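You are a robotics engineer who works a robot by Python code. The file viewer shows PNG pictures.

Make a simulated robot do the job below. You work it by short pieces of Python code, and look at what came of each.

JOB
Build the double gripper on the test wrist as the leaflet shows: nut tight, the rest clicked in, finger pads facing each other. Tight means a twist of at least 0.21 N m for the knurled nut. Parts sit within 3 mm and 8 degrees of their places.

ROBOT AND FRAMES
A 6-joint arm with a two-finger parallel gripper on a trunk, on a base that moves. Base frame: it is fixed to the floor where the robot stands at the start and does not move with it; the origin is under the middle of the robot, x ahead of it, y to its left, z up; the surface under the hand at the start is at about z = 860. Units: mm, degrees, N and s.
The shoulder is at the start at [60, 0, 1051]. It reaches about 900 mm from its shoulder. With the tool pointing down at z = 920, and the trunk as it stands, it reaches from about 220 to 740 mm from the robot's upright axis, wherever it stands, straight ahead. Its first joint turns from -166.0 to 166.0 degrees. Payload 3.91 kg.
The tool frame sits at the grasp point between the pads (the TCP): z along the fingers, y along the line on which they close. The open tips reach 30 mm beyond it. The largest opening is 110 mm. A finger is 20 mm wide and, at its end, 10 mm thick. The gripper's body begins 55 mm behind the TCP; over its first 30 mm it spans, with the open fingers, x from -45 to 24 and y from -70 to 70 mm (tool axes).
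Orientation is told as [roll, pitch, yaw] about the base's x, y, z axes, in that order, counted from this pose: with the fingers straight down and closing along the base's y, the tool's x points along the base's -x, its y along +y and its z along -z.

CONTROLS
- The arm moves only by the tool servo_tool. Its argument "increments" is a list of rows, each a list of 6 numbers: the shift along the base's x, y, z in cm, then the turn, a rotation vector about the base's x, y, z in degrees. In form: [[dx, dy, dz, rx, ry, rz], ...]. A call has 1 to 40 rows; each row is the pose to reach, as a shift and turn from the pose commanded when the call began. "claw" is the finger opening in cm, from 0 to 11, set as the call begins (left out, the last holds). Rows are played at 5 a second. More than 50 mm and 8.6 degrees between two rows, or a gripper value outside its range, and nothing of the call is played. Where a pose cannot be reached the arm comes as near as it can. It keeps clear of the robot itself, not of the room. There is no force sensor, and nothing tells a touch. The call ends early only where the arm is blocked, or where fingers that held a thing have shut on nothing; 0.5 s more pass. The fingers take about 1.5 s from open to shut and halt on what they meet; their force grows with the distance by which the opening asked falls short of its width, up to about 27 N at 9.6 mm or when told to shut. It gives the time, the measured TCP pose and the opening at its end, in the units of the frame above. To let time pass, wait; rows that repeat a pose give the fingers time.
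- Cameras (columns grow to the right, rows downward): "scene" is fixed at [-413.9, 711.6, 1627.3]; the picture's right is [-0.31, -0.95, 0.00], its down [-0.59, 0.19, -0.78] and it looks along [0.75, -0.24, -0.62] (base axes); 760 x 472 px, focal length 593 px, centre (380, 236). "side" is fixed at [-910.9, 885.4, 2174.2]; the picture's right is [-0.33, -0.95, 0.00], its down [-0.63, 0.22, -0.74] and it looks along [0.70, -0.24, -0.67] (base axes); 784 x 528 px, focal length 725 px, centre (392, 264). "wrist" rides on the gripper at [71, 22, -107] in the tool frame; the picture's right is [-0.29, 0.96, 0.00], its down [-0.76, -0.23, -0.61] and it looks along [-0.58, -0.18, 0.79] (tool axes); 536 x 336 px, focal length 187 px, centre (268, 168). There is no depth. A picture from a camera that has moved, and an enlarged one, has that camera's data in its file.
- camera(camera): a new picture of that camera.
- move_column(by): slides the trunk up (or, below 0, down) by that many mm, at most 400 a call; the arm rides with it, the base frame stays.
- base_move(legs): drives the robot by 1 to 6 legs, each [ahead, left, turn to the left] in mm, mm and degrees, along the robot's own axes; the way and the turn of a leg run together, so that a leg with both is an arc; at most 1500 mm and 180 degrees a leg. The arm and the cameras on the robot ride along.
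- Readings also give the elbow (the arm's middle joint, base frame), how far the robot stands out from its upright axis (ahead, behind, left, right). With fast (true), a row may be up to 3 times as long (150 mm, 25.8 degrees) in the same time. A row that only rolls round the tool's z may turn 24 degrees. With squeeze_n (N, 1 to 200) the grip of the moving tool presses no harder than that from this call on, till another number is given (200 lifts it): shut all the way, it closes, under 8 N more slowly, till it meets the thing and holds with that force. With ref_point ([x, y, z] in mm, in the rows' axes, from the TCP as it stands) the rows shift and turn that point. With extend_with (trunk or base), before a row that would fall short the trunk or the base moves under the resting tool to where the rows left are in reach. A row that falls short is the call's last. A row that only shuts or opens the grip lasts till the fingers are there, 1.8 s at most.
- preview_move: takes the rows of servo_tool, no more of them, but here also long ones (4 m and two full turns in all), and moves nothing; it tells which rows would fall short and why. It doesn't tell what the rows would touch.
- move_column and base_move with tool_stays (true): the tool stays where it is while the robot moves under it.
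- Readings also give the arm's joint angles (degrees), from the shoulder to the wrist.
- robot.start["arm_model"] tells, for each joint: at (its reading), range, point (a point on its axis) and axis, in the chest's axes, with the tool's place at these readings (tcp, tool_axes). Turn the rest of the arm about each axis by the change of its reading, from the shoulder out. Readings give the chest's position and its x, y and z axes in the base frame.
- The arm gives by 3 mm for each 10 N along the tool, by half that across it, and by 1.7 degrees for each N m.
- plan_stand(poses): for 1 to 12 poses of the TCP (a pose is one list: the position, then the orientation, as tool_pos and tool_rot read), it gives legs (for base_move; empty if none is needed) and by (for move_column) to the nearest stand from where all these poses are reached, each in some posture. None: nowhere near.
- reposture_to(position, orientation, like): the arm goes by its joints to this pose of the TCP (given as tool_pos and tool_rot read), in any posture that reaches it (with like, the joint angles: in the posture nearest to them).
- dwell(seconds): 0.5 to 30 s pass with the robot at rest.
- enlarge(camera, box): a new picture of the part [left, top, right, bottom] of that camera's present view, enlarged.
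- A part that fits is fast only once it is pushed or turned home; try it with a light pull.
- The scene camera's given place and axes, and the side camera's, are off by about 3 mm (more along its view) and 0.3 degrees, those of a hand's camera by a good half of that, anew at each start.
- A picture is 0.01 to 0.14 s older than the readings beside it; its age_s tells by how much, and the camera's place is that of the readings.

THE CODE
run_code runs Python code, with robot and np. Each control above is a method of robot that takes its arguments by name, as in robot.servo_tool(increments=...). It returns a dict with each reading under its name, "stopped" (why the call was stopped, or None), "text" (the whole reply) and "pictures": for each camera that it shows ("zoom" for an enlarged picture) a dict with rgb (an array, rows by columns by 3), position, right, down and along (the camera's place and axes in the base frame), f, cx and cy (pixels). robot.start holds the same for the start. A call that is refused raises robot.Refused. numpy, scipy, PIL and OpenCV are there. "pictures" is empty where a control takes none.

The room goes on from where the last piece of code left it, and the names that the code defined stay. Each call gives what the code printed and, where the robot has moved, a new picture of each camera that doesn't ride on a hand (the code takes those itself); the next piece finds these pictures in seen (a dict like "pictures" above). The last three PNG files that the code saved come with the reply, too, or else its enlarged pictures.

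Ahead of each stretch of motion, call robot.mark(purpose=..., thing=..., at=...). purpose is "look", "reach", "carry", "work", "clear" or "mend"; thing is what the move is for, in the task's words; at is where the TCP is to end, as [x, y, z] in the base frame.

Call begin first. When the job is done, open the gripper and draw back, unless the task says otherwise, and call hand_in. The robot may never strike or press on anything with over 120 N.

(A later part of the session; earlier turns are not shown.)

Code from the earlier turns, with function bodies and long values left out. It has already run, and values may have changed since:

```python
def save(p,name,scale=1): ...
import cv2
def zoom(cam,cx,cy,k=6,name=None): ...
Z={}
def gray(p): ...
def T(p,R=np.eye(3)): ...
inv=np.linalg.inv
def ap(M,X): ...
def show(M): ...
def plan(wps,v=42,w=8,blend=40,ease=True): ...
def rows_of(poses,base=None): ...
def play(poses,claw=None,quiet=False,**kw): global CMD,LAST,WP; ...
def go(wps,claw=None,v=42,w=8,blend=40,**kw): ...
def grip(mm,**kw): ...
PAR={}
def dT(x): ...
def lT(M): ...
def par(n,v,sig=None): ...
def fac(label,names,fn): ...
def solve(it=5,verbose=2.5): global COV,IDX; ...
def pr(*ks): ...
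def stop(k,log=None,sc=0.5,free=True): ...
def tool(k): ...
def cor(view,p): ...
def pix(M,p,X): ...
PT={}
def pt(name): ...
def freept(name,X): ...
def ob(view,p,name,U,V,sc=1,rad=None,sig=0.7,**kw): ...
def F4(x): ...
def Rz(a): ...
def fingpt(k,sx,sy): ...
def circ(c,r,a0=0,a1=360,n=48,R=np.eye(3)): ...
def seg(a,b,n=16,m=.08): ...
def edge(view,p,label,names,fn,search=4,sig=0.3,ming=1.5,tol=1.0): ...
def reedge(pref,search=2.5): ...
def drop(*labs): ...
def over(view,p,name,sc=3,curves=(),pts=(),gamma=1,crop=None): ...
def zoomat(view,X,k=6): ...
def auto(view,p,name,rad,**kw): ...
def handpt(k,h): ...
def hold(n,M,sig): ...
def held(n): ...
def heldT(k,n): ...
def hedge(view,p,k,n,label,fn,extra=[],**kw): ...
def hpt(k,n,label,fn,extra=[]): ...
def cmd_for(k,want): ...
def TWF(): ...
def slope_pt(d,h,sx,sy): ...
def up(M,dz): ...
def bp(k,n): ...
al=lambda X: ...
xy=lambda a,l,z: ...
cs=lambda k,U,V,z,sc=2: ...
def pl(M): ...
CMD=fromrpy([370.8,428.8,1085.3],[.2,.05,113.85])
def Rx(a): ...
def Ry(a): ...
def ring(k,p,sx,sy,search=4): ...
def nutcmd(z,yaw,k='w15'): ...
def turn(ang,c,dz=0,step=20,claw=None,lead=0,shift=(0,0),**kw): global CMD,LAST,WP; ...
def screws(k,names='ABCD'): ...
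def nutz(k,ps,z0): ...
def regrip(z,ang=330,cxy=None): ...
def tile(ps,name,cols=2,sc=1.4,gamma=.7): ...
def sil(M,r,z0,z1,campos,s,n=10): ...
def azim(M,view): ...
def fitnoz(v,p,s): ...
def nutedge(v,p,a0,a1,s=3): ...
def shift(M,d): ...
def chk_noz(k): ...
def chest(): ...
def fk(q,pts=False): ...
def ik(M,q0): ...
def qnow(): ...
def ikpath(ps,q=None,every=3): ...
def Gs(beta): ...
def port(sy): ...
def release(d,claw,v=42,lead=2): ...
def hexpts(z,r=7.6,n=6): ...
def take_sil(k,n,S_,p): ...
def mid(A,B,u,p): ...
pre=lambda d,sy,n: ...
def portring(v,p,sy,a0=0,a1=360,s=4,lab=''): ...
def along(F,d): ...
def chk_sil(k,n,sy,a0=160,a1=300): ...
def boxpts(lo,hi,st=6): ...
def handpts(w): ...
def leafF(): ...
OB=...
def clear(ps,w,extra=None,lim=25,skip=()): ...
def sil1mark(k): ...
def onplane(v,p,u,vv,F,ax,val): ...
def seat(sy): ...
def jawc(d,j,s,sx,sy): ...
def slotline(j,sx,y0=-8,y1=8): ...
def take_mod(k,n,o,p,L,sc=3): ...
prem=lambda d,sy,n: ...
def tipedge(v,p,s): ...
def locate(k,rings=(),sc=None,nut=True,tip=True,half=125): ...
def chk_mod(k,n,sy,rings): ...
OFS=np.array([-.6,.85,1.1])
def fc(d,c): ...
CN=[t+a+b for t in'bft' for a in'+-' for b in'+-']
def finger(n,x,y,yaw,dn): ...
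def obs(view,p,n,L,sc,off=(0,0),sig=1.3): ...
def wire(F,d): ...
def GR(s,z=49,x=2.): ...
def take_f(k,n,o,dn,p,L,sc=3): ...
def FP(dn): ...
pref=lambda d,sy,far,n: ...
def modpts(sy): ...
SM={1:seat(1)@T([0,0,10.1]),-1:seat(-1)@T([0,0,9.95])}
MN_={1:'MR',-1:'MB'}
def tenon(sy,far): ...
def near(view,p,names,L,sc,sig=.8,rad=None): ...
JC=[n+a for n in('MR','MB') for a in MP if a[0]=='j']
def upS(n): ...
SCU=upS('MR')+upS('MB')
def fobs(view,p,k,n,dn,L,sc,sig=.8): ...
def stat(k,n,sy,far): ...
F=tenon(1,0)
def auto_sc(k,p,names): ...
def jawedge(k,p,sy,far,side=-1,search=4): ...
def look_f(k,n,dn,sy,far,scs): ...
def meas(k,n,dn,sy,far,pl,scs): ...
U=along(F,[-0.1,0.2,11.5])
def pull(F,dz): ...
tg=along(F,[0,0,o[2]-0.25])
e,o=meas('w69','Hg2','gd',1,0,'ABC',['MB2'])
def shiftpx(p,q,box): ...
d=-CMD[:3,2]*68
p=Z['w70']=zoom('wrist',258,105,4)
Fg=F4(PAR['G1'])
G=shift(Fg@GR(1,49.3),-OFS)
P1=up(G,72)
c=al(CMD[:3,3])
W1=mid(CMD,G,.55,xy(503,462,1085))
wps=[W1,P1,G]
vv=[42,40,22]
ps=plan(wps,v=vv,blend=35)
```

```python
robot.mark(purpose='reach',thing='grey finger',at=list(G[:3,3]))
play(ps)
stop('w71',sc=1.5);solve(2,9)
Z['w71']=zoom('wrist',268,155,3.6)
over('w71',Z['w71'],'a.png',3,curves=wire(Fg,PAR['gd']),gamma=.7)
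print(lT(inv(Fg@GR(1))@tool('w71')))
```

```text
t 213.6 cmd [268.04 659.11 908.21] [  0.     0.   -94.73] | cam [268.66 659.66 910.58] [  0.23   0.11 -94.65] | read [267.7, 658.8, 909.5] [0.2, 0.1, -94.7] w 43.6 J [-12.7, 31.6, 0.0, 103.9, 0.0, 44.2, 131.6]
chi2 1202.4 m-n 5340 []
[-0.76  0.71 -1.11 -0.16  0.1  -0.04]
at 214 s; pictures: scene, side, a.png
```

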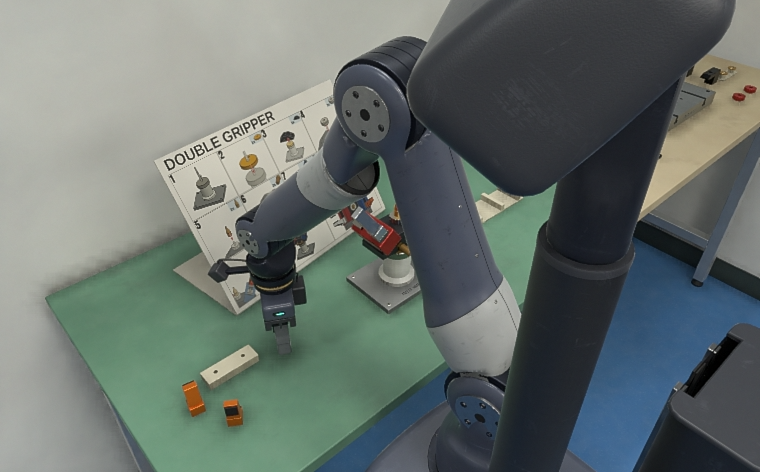

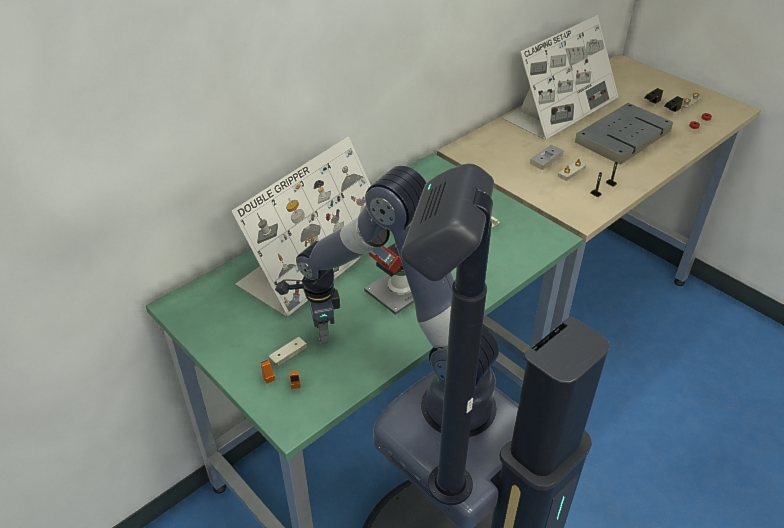

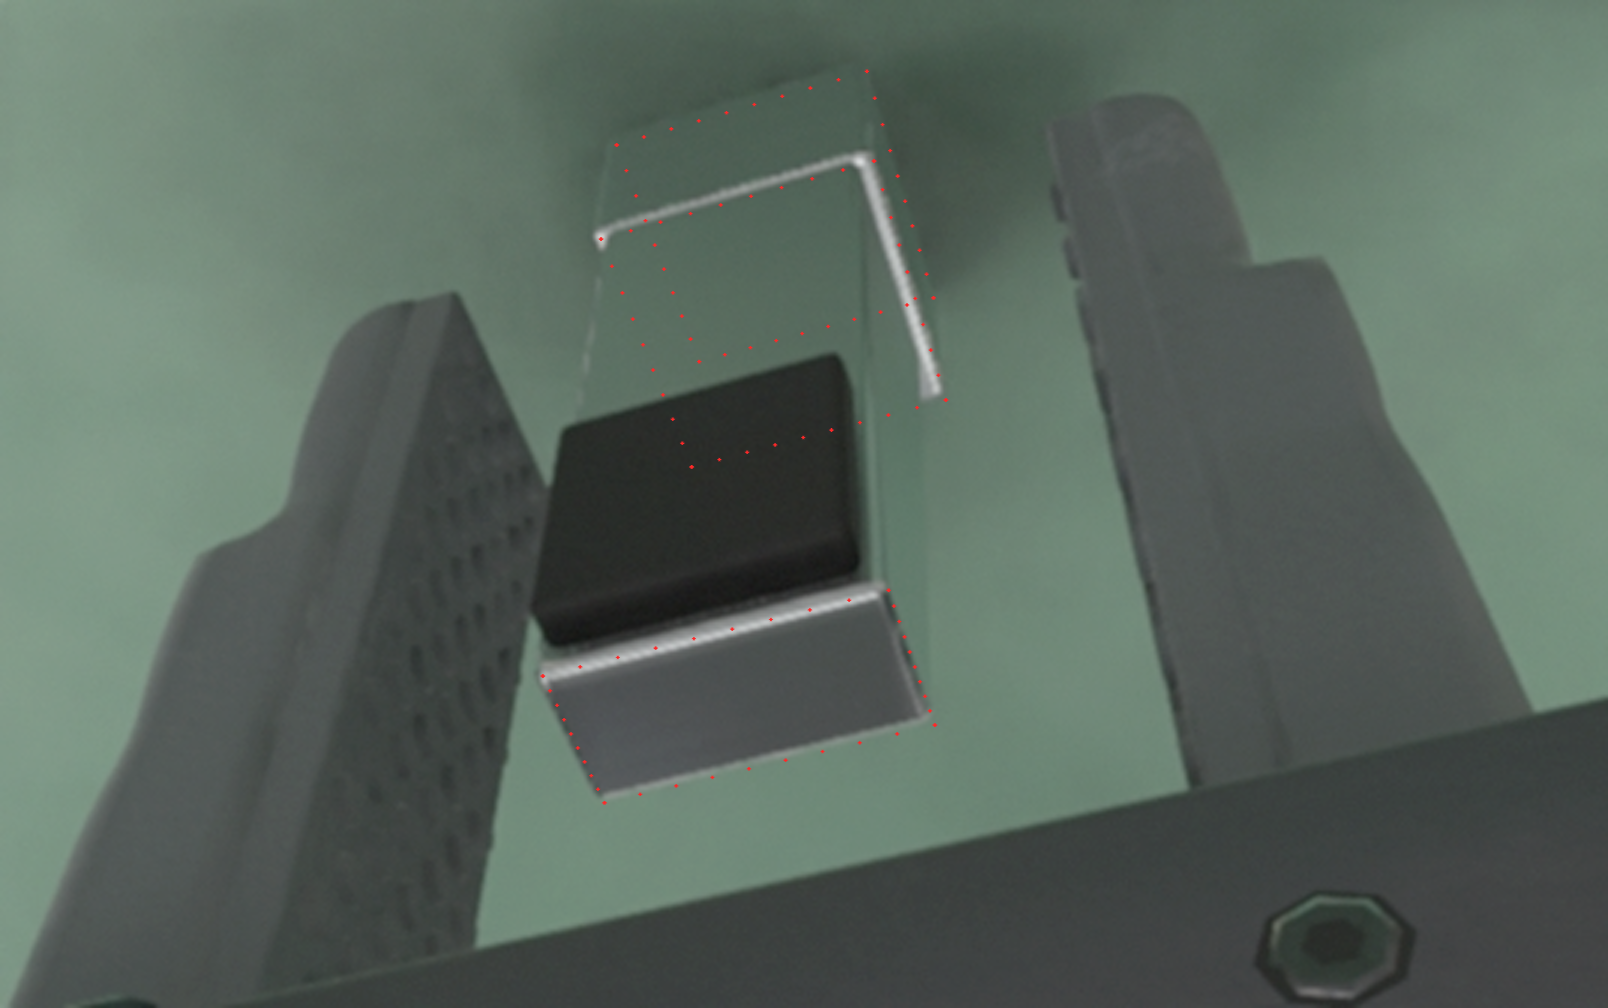

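```python
obs('w71',Z['w71'],'G1',[('t++',538,672),('t+-',887,585),('t--',931,718),('t-+',600,799),('f++',592,232),('f+-',869,150),('f--',943,393),('b++',610,136),('b+-',862,60)],3,sig=1)
solve(2,3.3)
e=lT(inv(F4(PAR['G1'])@GR(1))@tool('w71'));print(e);pr('gd')
if abs(e[1])<1.2 and e[2]<1:
    grip(0);stop('w72',sc=1.5);solve(2,9)
    Z['w72']=zoom('wrist',268,155,3.6)
    over('w72',Z['w72'],'a.png',3,curves=wire(F4(PAR['G1']),PAR['gd']),gamma=.7)
    Z['sw72']=zoom('scene',282,334,6);save(Z['sw72'],'c.png',2)
```

```text
chi2 1211.8 m-n 5358 []
[-1.44  0.79 -0.99 -0.19  0.04  0.06]
gd [10.62 10.7  17.34  9.7  10.75  1.2  71.29] +- [0.06 0.04 0.16 0.04 0.09 0.09 0.16]
t 214.4 cmd [268.04 659.11 908.21] [  0.     0.   -94.73] | cam [268.68 659.91 910.9 ] [  0.24   0.09 -94.64] | read [267.7, 659.1, 909.8] [0.2, 0.1, -94.7] w 19.8 J [-12.7, 31.6, 0.0, 103.9, -0.1, 44.3, 131.6]
chi2 1217.8 m-n 5370 []
at 214 s; pictures: scene, side, a.png, c.png
```

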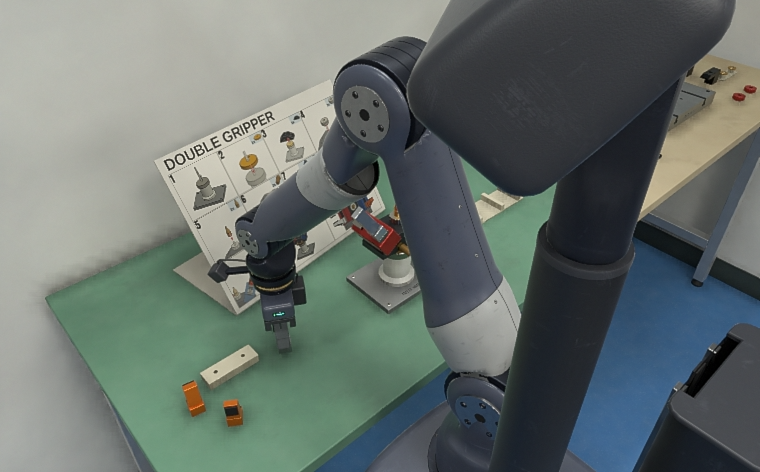

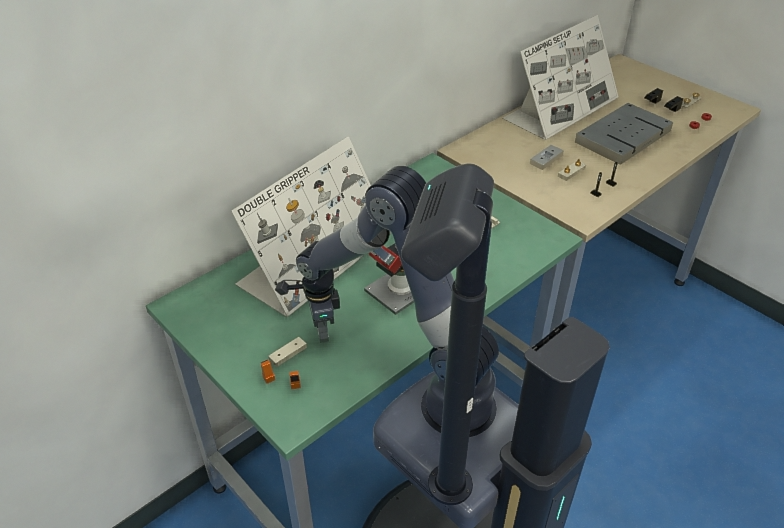

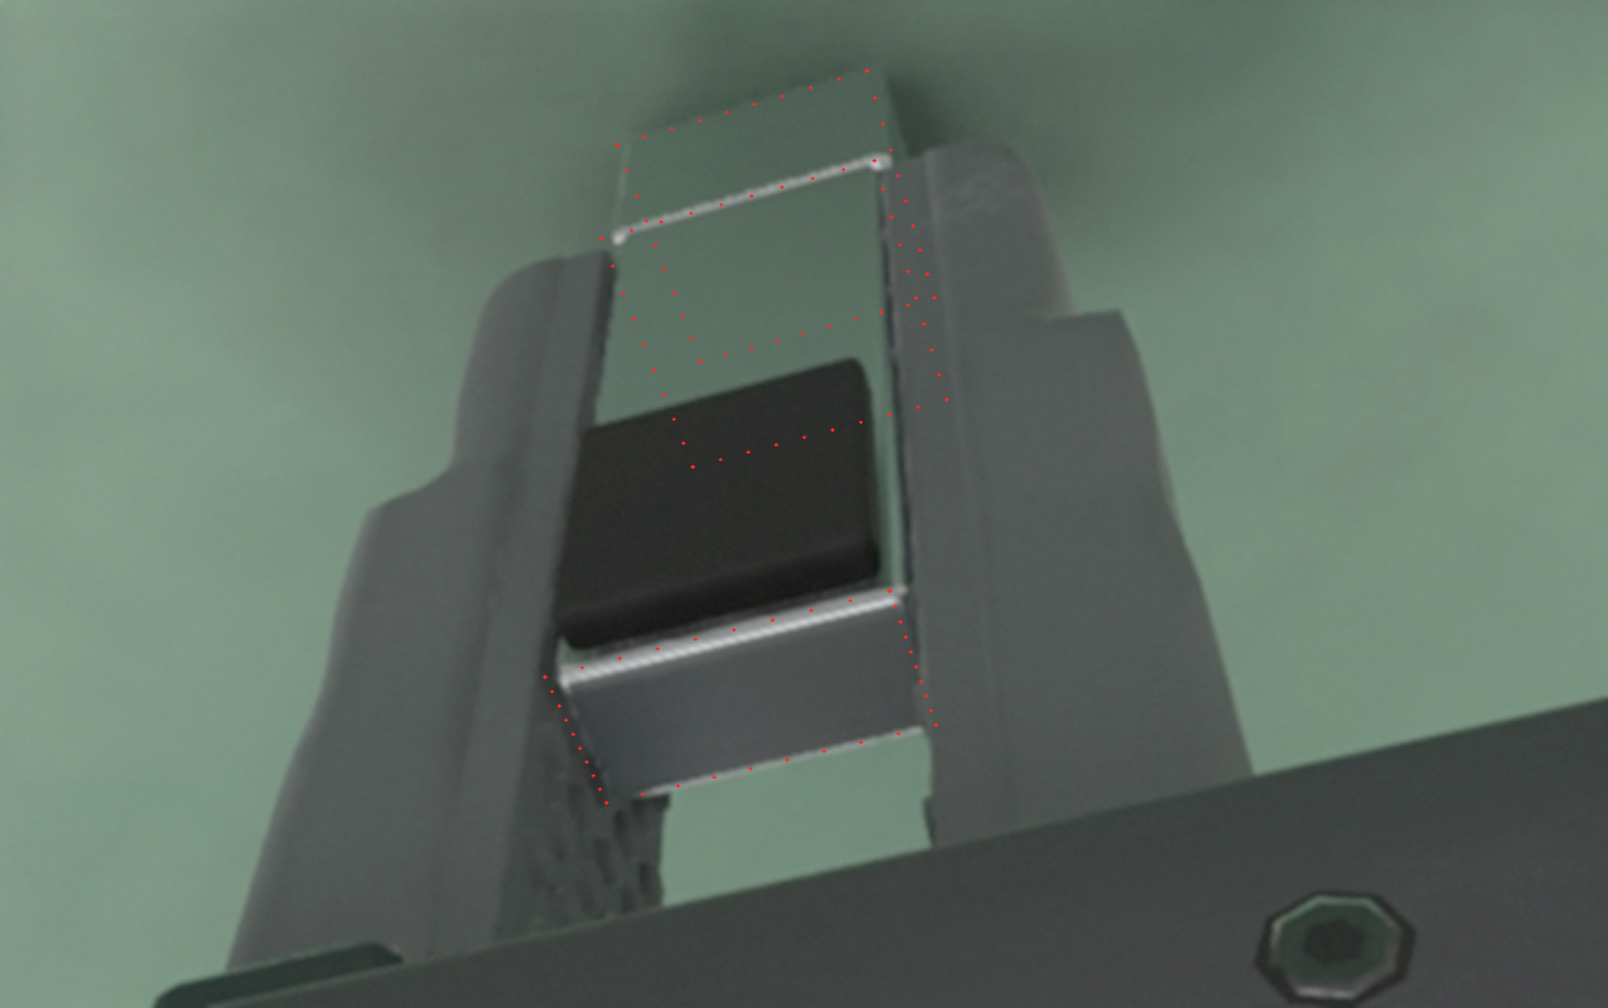

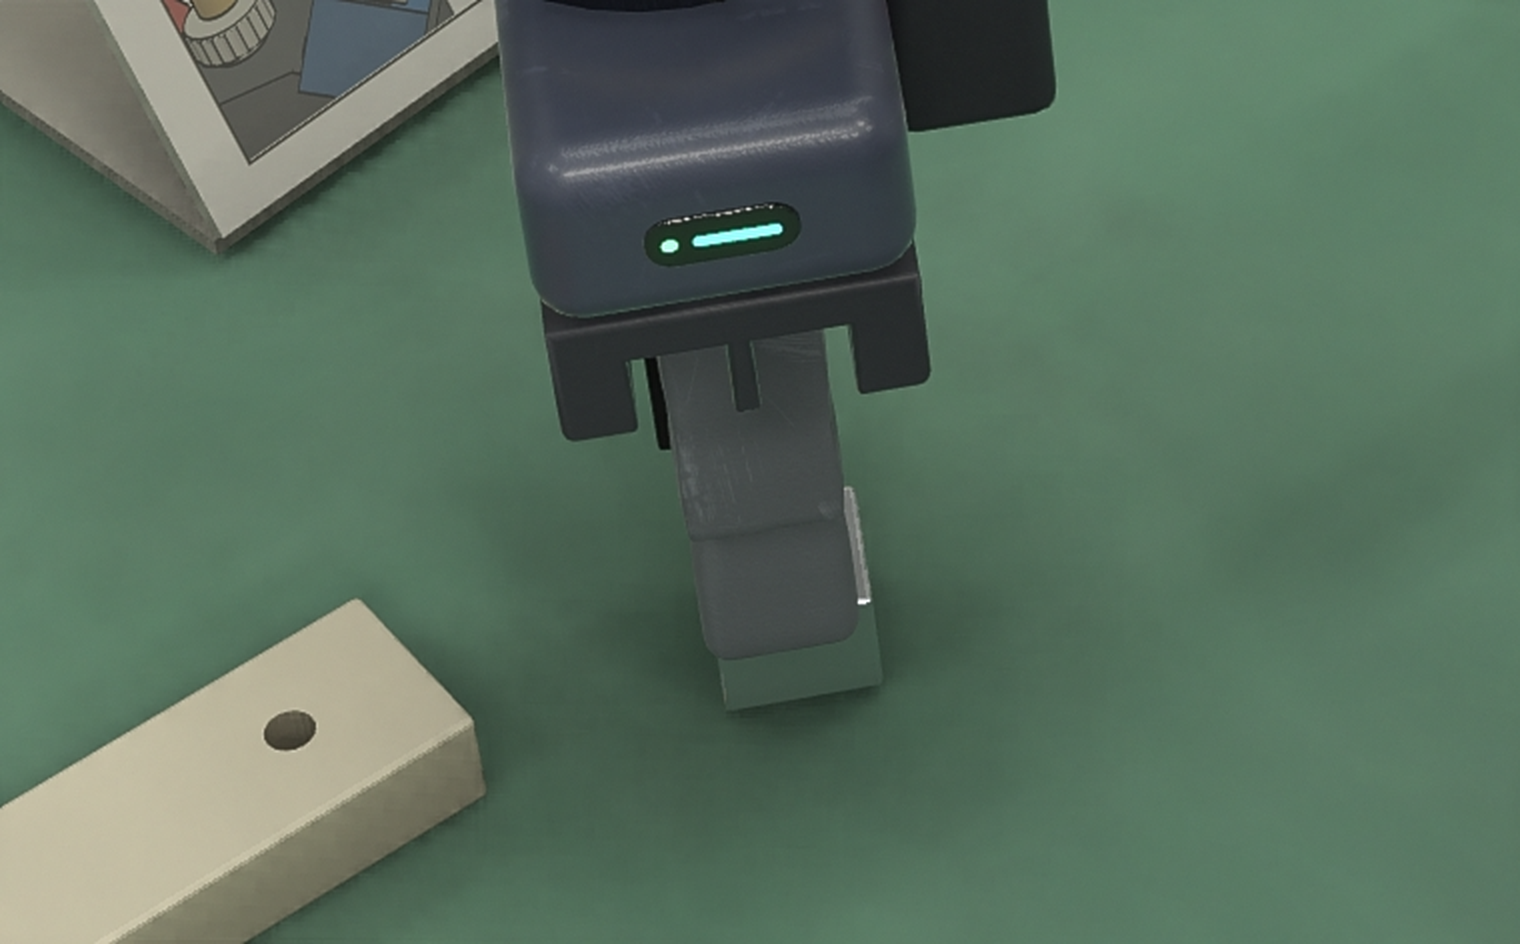

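```python
par('gap',[.4],[.3])
def seated(k,n,sy,far):
    nm,f=heldT(k,n);s=(-1 if far else 1)*sy
    fac(n+' seated',nm+[MN_[sy],'md','mj','gap'],lambda x,h,m,d,j,g:lT(inv(SM[sy]@dT(m)@T([0,s*d[2],j[4]+g[0]],Rz(-90*s)))@f(x,h))/[.1,.1,.1,.2,.2,.2])
seated('w69','Hg2',1,0)
take_f('w72','Hg1','G1','gd',Z['w72'],[('t++',558,677),('t+-',908,591),('f++',611,233),('f+-',888,152),('b++',628,139),('b+-',880,65)])
fobs('scene',Z['sw72'],'w72','Hg1','gd',[('f--',853,486),('f-+',871,602),('b-+',882,684),('b++',726,711)],2,1.2)
solve(2,3.3);print(show(inv(held('Hg1'))),PAR['gap']);stat('w69','Hg2',1,0)
OB.pop('g1',None)
F=tenon(1,1)
pref=lambda d,sy,far,n,o:shift(tenon(sy,far)@T([0,0,d])@inv(held(n)),-tenon(sy,far)[:3,:3]@o)
OL=np.array([0,-.55,1.55])
A=pref(55,1,1,'Hg1',OL);B=pref(17,1,1,'Hg1',OL)
print(al(A[:3,3]),al(B[:3,3]),show(B))
W1=up(CMD,30)
W2=mid(CMD,A,.45,xy(525,470,1050))
W3=mid(CMD,A,.85,xy(538,395,1125))
wps=[W1,W2,W3,A,B];vv=[25,42,42,30,20]
ps=plan(wps,v=vv,blend=45)
clear(ps,20,ap(held('Hg1'),FP('gd')),lim=40);ikpath(ps,every=2);print(robot.preview_move(increments=rows_of(ps))['text'])
```

```text
chi2 1231.1 m-n 5397 [('w24 cam', array([ 0.5, -0.8, -2.6, -0.7, -0. , -0.2])), ('w6:G1b--', array([-3.2,  0.1]))]
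tool in finger [ 1.42  0.06 50.46] [   0.05   -0.12 -179.84]
chi2 1234.9 m-n 5405 []
[ 1.48  0.06 50.48] [   0.03   -0.12 -179.9 ] [0.49]
in tenon [-0.06  0.    0.5   0.07  0.07  0.07] off [-0.22  0.73  0.08] typ [-0.2   0.21  1.49]
[ 535.39  359.24 1106.47] [ 535.32  337.46 1075.32] [ 351.78  526.02 1075.32] [-34.93   0.08  24.15]
clearance {'table': (2.0, 0), 'redm': (24.7, 20), 'redj': (17.1, 20), 'redt1': (30.7, 20), 'redt2': (6.7, 20), 'fr0': (17.9, 16)} rows 21
0 [513. 493. 918.] [-13.  31. 103.  -0.  46. 132.] 0.0 wrist [ 513.  493. 1123.]
2 [515. 490. 953.] [-13.  28. 101.  -1.  54. 127.] 0.0 wrist [ 520.  493. 1158.]
4 [517. 484. 980.] [-13.  27.  96.  -4.  64. 115.] 0.0 wrist [ 537.  501. 1184.]
6 [ 521.  478. 1012.] [-14.  26.  91.  -7.  73. 101.] 0.0 wrist [ 550.  510. 1212.]
8 [ 524.  467. 1041.] [-15.  26.  86. -11.  81.  88.] 0.0 wrist [ 559.  517. 1237.]
10 [ 528.  450. 1069.] [-15.  25.  84. -16.  87.  73.] 0.0 wrist [ 563.  518. 1259.]
12 [ 532.  427. 1093.] [-14.  24.  82. -22.  90.  57.] 0.0 wrist [ 563.  512. 1277.]
14 [ 536.  405. 1111.] [-13.  22.  82. -27.  90.  41.] 0.0 wrist [ 557.  506. 1289.]
16 [ 537.  375. 1115.] [-11.  20.  86. -32.  85.  25.] 0.0 wrist [ 545.  488. 1286.]
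18 [ 535.  349. 1091.] [ -8.  20.  91. -35.  78.  19.] 0.0 wrist [ 535.  466. 1259.]
20 [ 535.  337. 1075.] [ -7.  20.  93. -36.  75.  19.] 0.0 wrist [ 535.  455. 1243.]
max joint step 8.1
every row is in reach
at 214 s; pictures: scene, side
```

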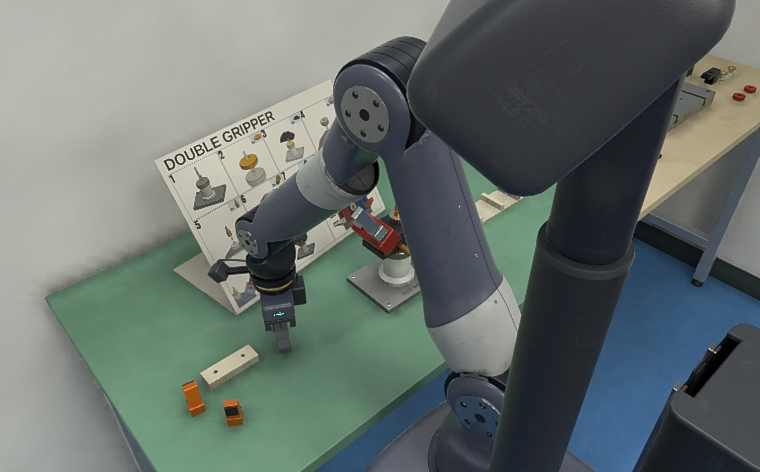

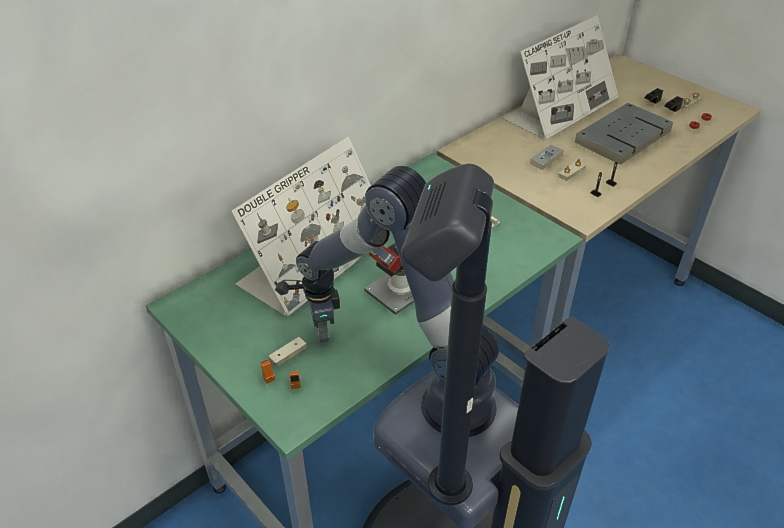

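```python
robot.mark(purpose='carry',thing='grey finger',at=list(pref(0,1,1,'Hg1',OL)[:3,3]))
play(ps)
e,o=meas('w73','Hg1','gd',1,1,'ABC',['MB2'])
```

```text
t 218.9 cmd [ 351.78  526.02 1075.32] [-34.93   0.08  24.15] | cam [ 352.17  527.65 1076.16] [-34.9    0.28  24.32] | read [351.6, 526.5, 1076.7] [-35.0, 0.3, 24.2] w 19.8 J [-6.7, 20.3, 0.0, 92.4, -36.0, 75.4, 18.4]
chi2 1239.0 m-n 5417 []
A [-1.9 -1.4]; C hidden -11; chi2 1240.2 m-n 5419 []
numpy/_core/fromnumeric.py:3860: RuntimeWarning: Mean of empty slice.
  return _methods._mean(a, axis=axis, dtype=dtype,
numpy/_core/_methods.py:144: RuntimeWarning: invalid value encountered in scalar divide
  ret = ret.dtype.type(ret / rcount)
Traceback (most recent call last):
  File "code91", line 5, in meas
    stop(k,sc=4);solve(2,9);screws(k,pl);solve(2,9);return look_f(k,n,dn,sy,far,scs)
                                                           ~~~~~~^^^^^^^^^^^^^^^^^^^
  File "code90", line 15, in look_f
    auto_sc(k,p,scs);solve(2,3.3)
    ~~~~~~~^^^^^^^^^
  File "code90", line 7, in auto_sc
    u2=blob(p,*u,rad);u2=blob(p,*u2,rad);print(n,(u2-u).round(1),end='; ')
  File "code8", line 21, in blob
    l=lab[iv,iu] or lab[m][np.argmin(rr[m])]
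                           ~~~~~~~~~^^^^^^^
ValueError: attempt to get argmin of an empty sequence
at 219 s; pictures: scene, side, 611_zoom.png, 612_zoom.png, 613_zoom.png
```

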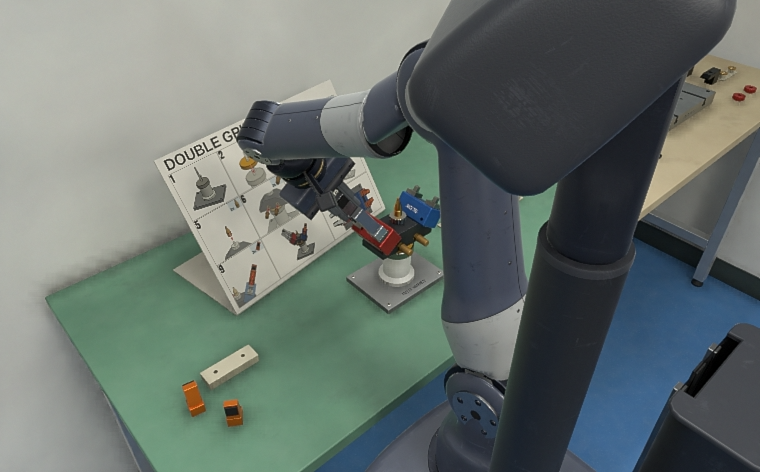

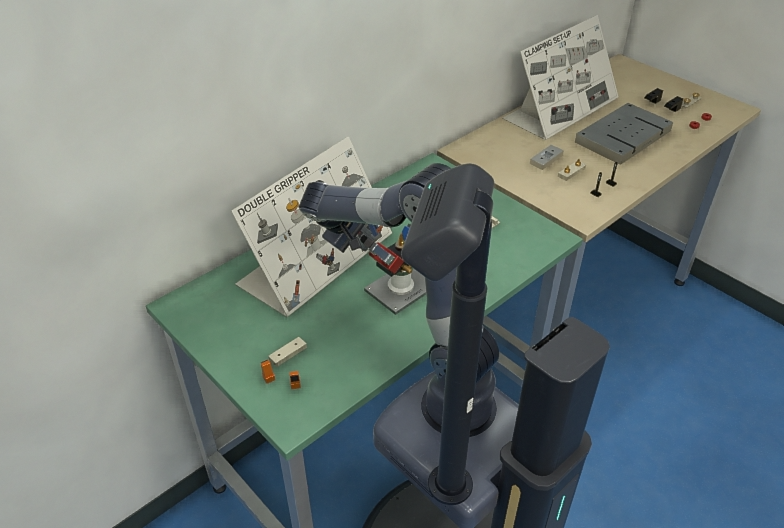

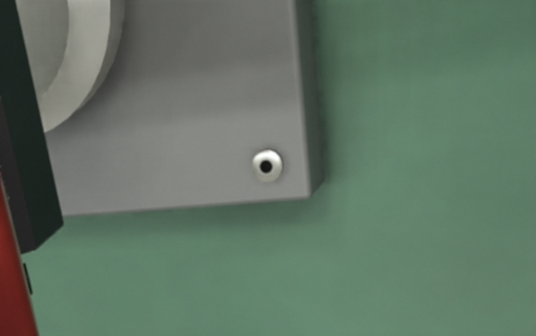

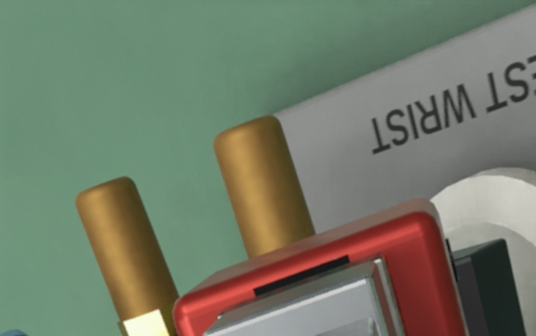

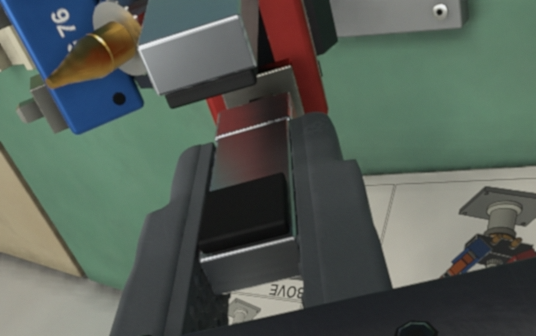

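```python
def look_f(k,n,dn,sy,far,scs,c=None):
    p=Z[k]=zoom('wrist',*(c or ((258,108,2.8) if far else (268,140,3))))
    try: auto_sc(k,p,scs)
    except Exception as ex: print('screw miss',ex)
    solve(2,3.3)
    W=wire(tool(k)@held(n),PAR[dn])
    over(k,p,'b.png',3,curves=W+(wire(tenon(sy,0)@T([0,0,.5]),PAR[dn])[8:] if far and sy>0 else []),pts=[pt(a) for a in JC+SCU],gamma=.7)
    Z['s'+k]=zoom('scene',370 if sy>0 else 420,218 if sy>0 else 195,6);over('scene',Z['s'+k],'c.png',2,curves=W[4:])
    return stat(k,n,sy,far)
e,o=look_f('w73','Hg1','gd',1,1,['MB1','MB2'])
```

```text
MB1 [ 0.5 -0.2]; MB2 [0.7 0.1]; chi2 1241.1 m-n 5423 []
in tenon [-0.73  0.35 17.43  0.03 -0.08  0.19] off [-0.72 -0.2   1.98] typ [ 0.2  -0.21  1.49]
at 219 s; pictures: b.png, c.png
```

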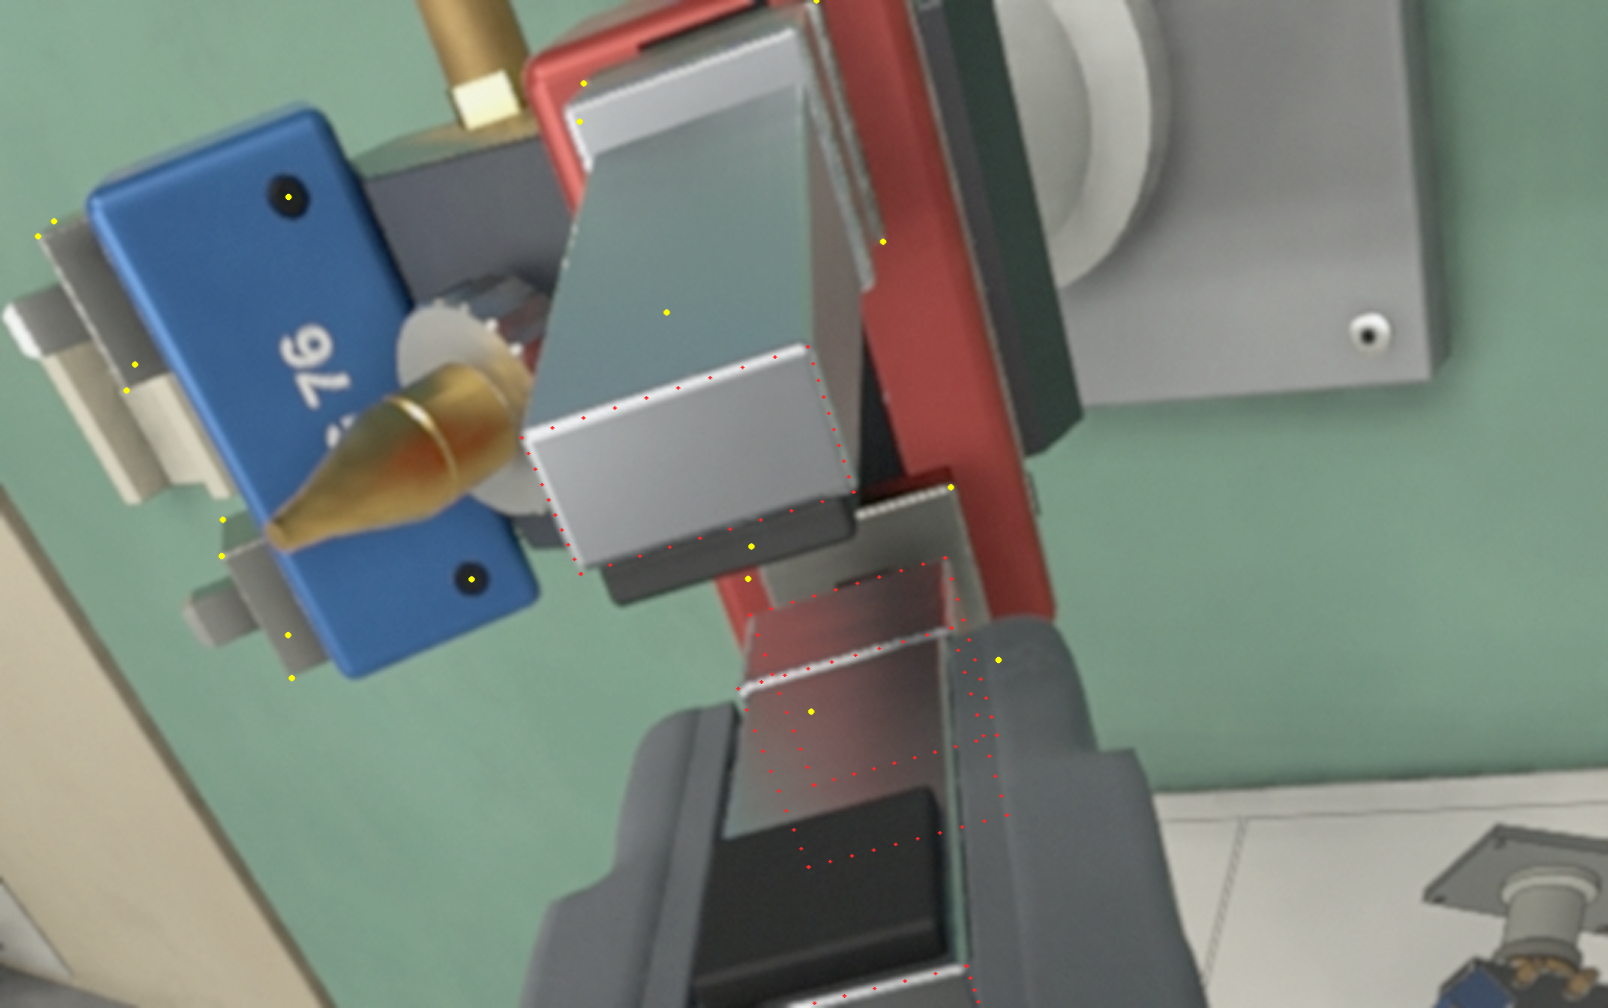

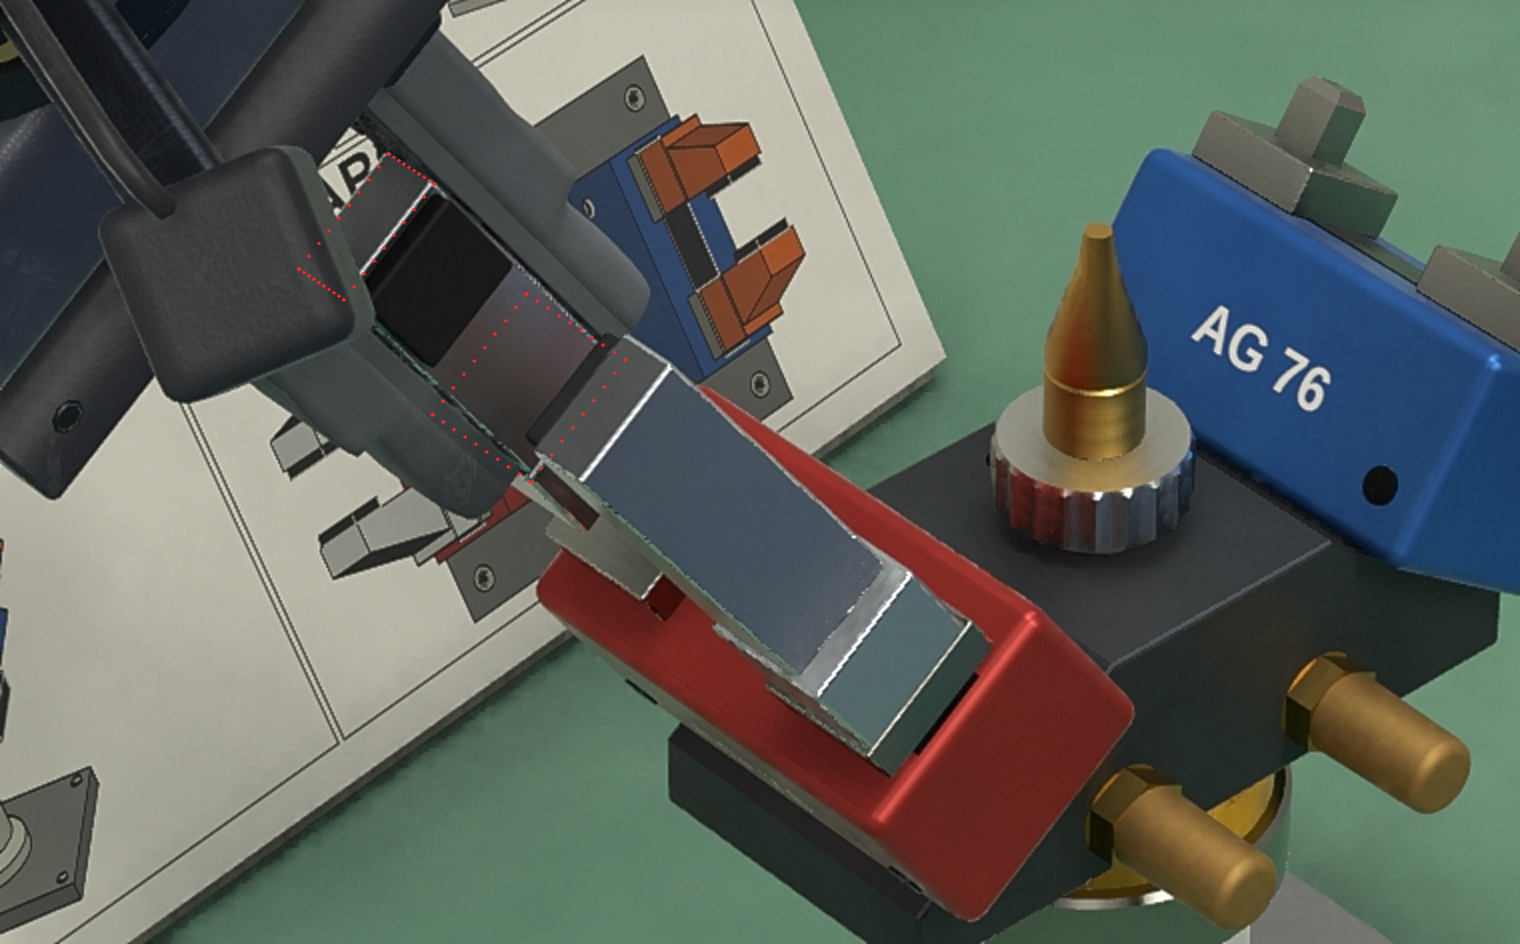

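```python
F=tenon(1,1)
go([along(F,[0.2,-0.1,-11.0])],v=4)
e,o=meas('w74','Hg1','gd',1,1,'A',['MB1','MB2'])
```

```text
t 220.2 cmd [ 354.11  520.25 1066.25] [-34.93   0.08  24.15] | cam [ 352.71  520.75 1065.7 ] [-34.93   0.29  24.22] | read [353.5, 521.0, 1066.7] [-35.0, 0.3, 24.2] w 19.8 J [-5.8, 20.7, 0.0, 93.7, -36.4, 73.4, 18.8]
chi2 1242.6 m-n 5435 []
A [-0.4 -1.4]; chi2 1243.0 m-n 5437 []
MB1 [ 0.6 -0. ]; MB2 [0.8 0.2]; chi2 1244.2 m-n 5441 []
in tenon [ 0.69 -0.24  5.52  0.06 -0.09  0.14] off [ 0.5  -0.68  1.07] typ [ 0.2  -0.21  1.49]
at 220 s; pictures: scene, side, b.png, c.png
```

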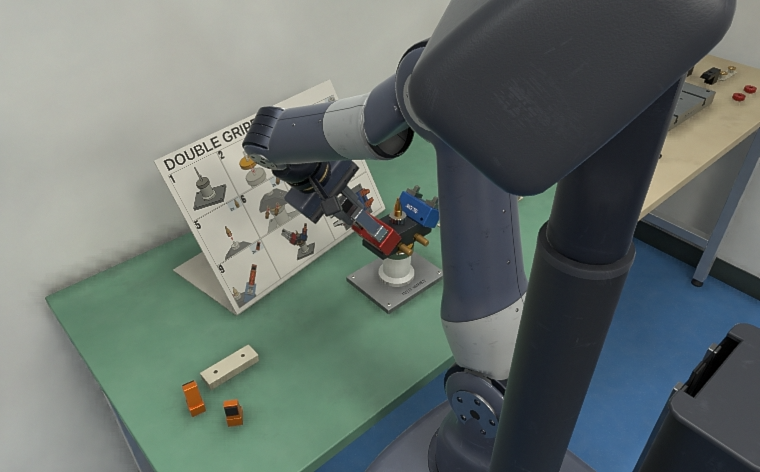

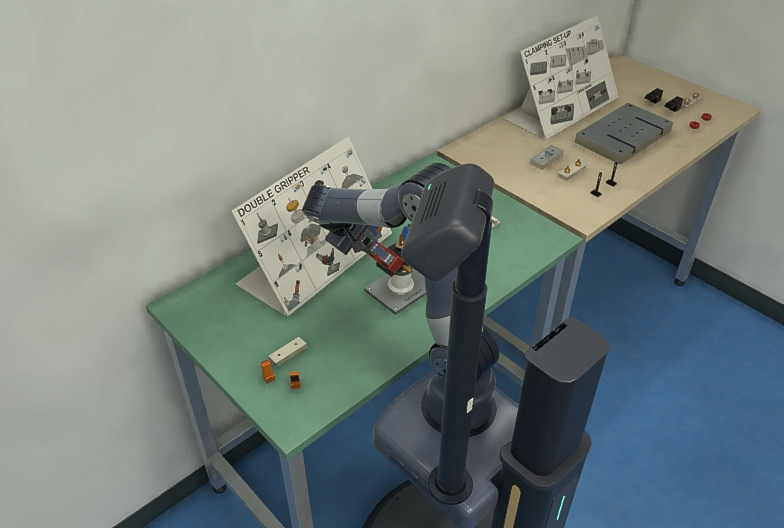

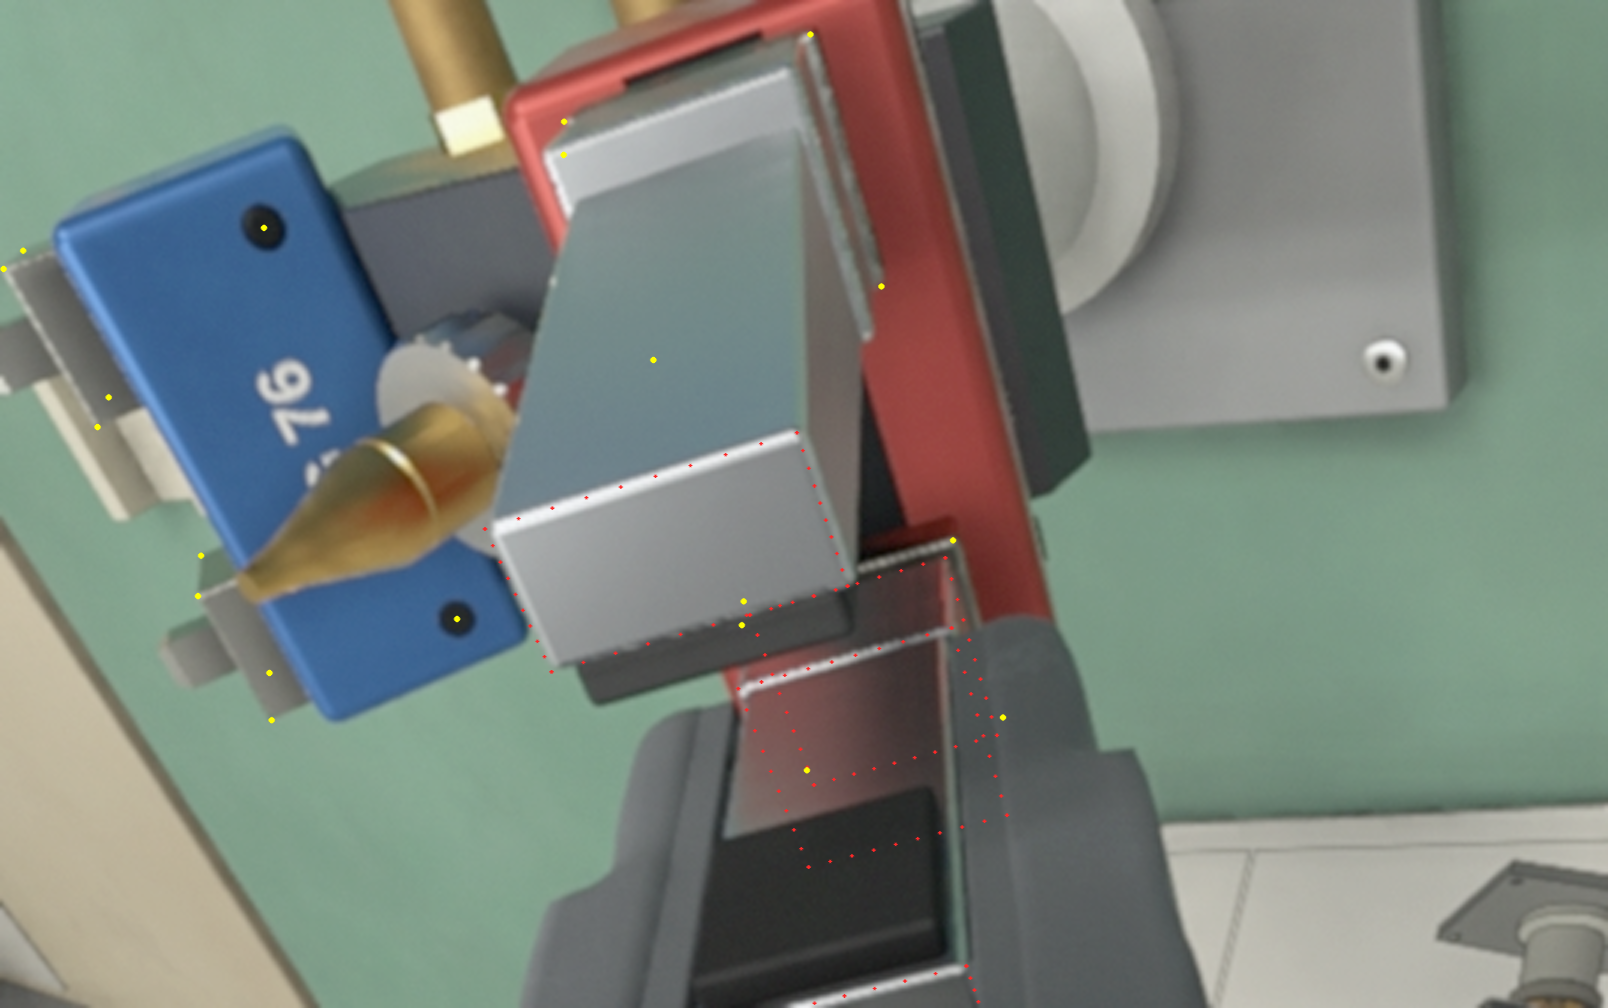

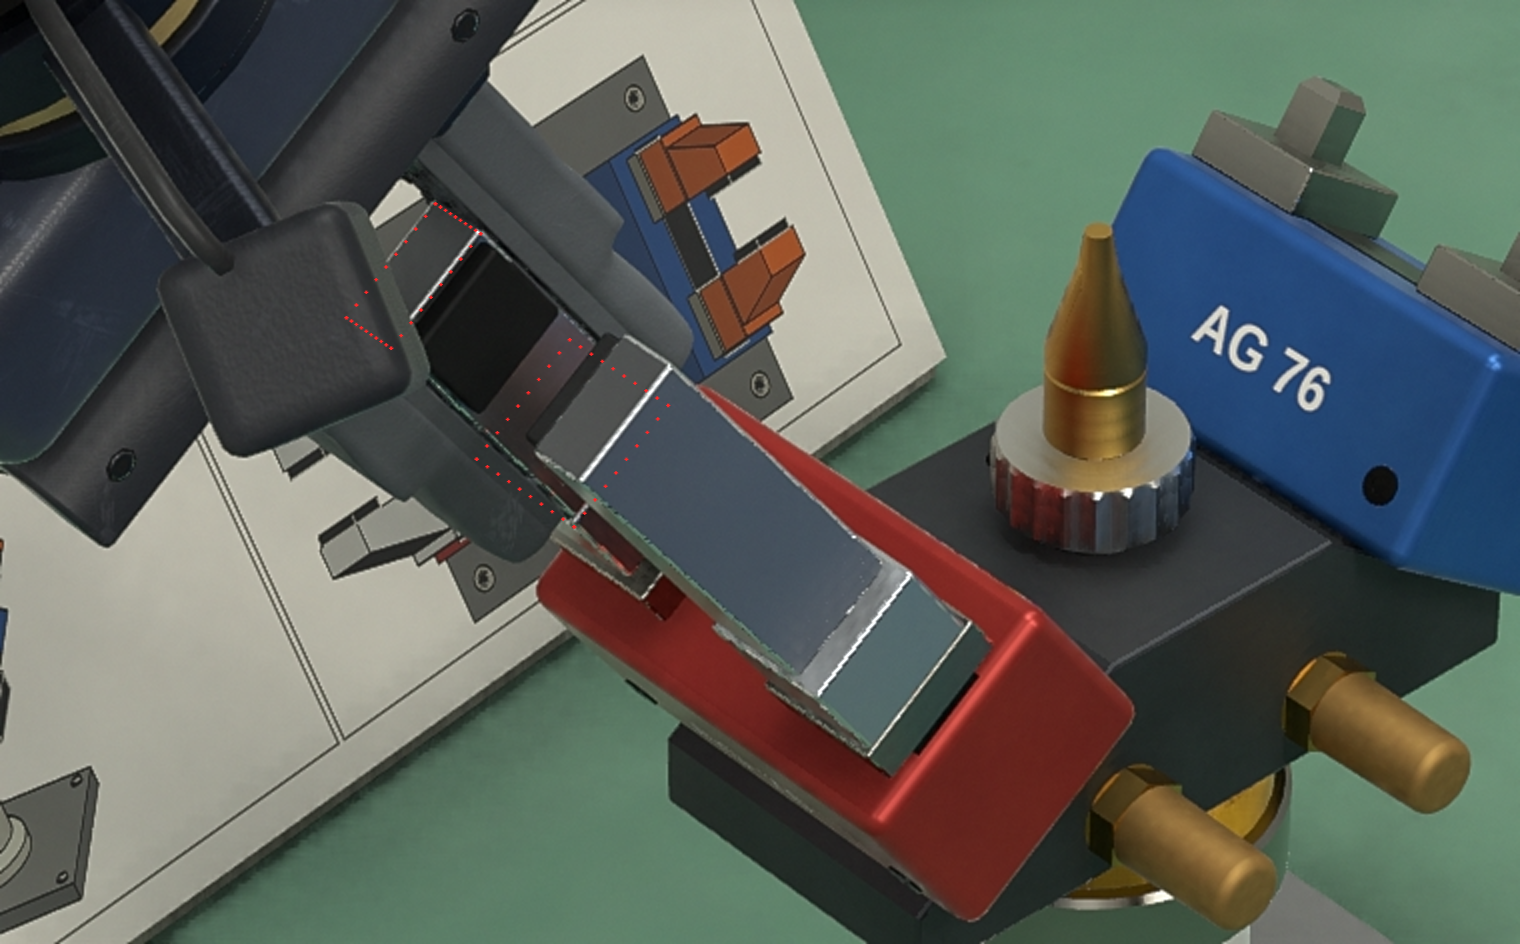

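```python
for c in CN: PT['FR0'+c]=(['MR','md','mj','gap','gd'],lambda m,d,j,g,fd,c=c:ap(SM[1]@dT(m)@T([0,d[2],j[4]+g[0]],Rz(-90)),fc(fd,c)))
obs('w73',Z['w73'],'FR0',[('t--',522,435),('t-+',809,343),('t++',857,491),('t+-',582,571)],3,sig=.7)
obs('w74',Z['w74'],'FR0',[('t--',492,526),('t-+',803,428),('t++',856,583),('t+-',556,669)],3,sig=.7)
solve(2,3.3);stat('w73','Hg1',1,1);e,o=stat('w74','Hg1',1,1)
tg=along(F,[-.7*e[0],-.7*e[1],-(e[2]-.5+7)])
robot.mark(purpose='work',thing='grey finger',at=list(tg[:3,3]))
go([tg],v=4)
e,o=meas('w75','Hg1','gd',1,1,'A',['MB1','MB2'])
```

```text
chi2 1250.1 m-n 5457 []
in tenon [-0.81  0.43 17.36 -0.07 -0.13  0.18] off [-0.77 -0.21  1.94] typ [ 0.2  -0.2   1.49]
in tenon [ 0.66  0.    5.47 -0.1  -0.13  0.14] off [ 0.5  -0.52  1.05] typ [ 0.2  -0.2   1.49]
t 221.3 cmd [ 357.3   514.16 1056.44] [-34.93   0.08  24.15] | cam [ 354.24  518.11 1060.83] [-34.95   0.35  24.23] | read [353.4, 518.8, 1062.7] [-35.1, 0.2, 24.2] w 19.8 J [-5.3, 21.3, 0.0, 93.9, -36.7, 72.6, 18.9]
chi2 1259.0 m-n 5469 []
A [ 1.8 -4.8]; chi2 1263.4 m-n 5471 []
MB1 [ 0.6 -0.5]; MB2 [ 0.9 -0.3]; chi2 1265.2 m-n 5475 []
in tenon [ 0.37 -0.03  0.56  0.06 -0.08  0.14] off [ 0.68 -0.54  8.12] typ [ 0.2  -0.2   1.49]
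at 221 s; pictures: scene, side, b.png, c.png
```

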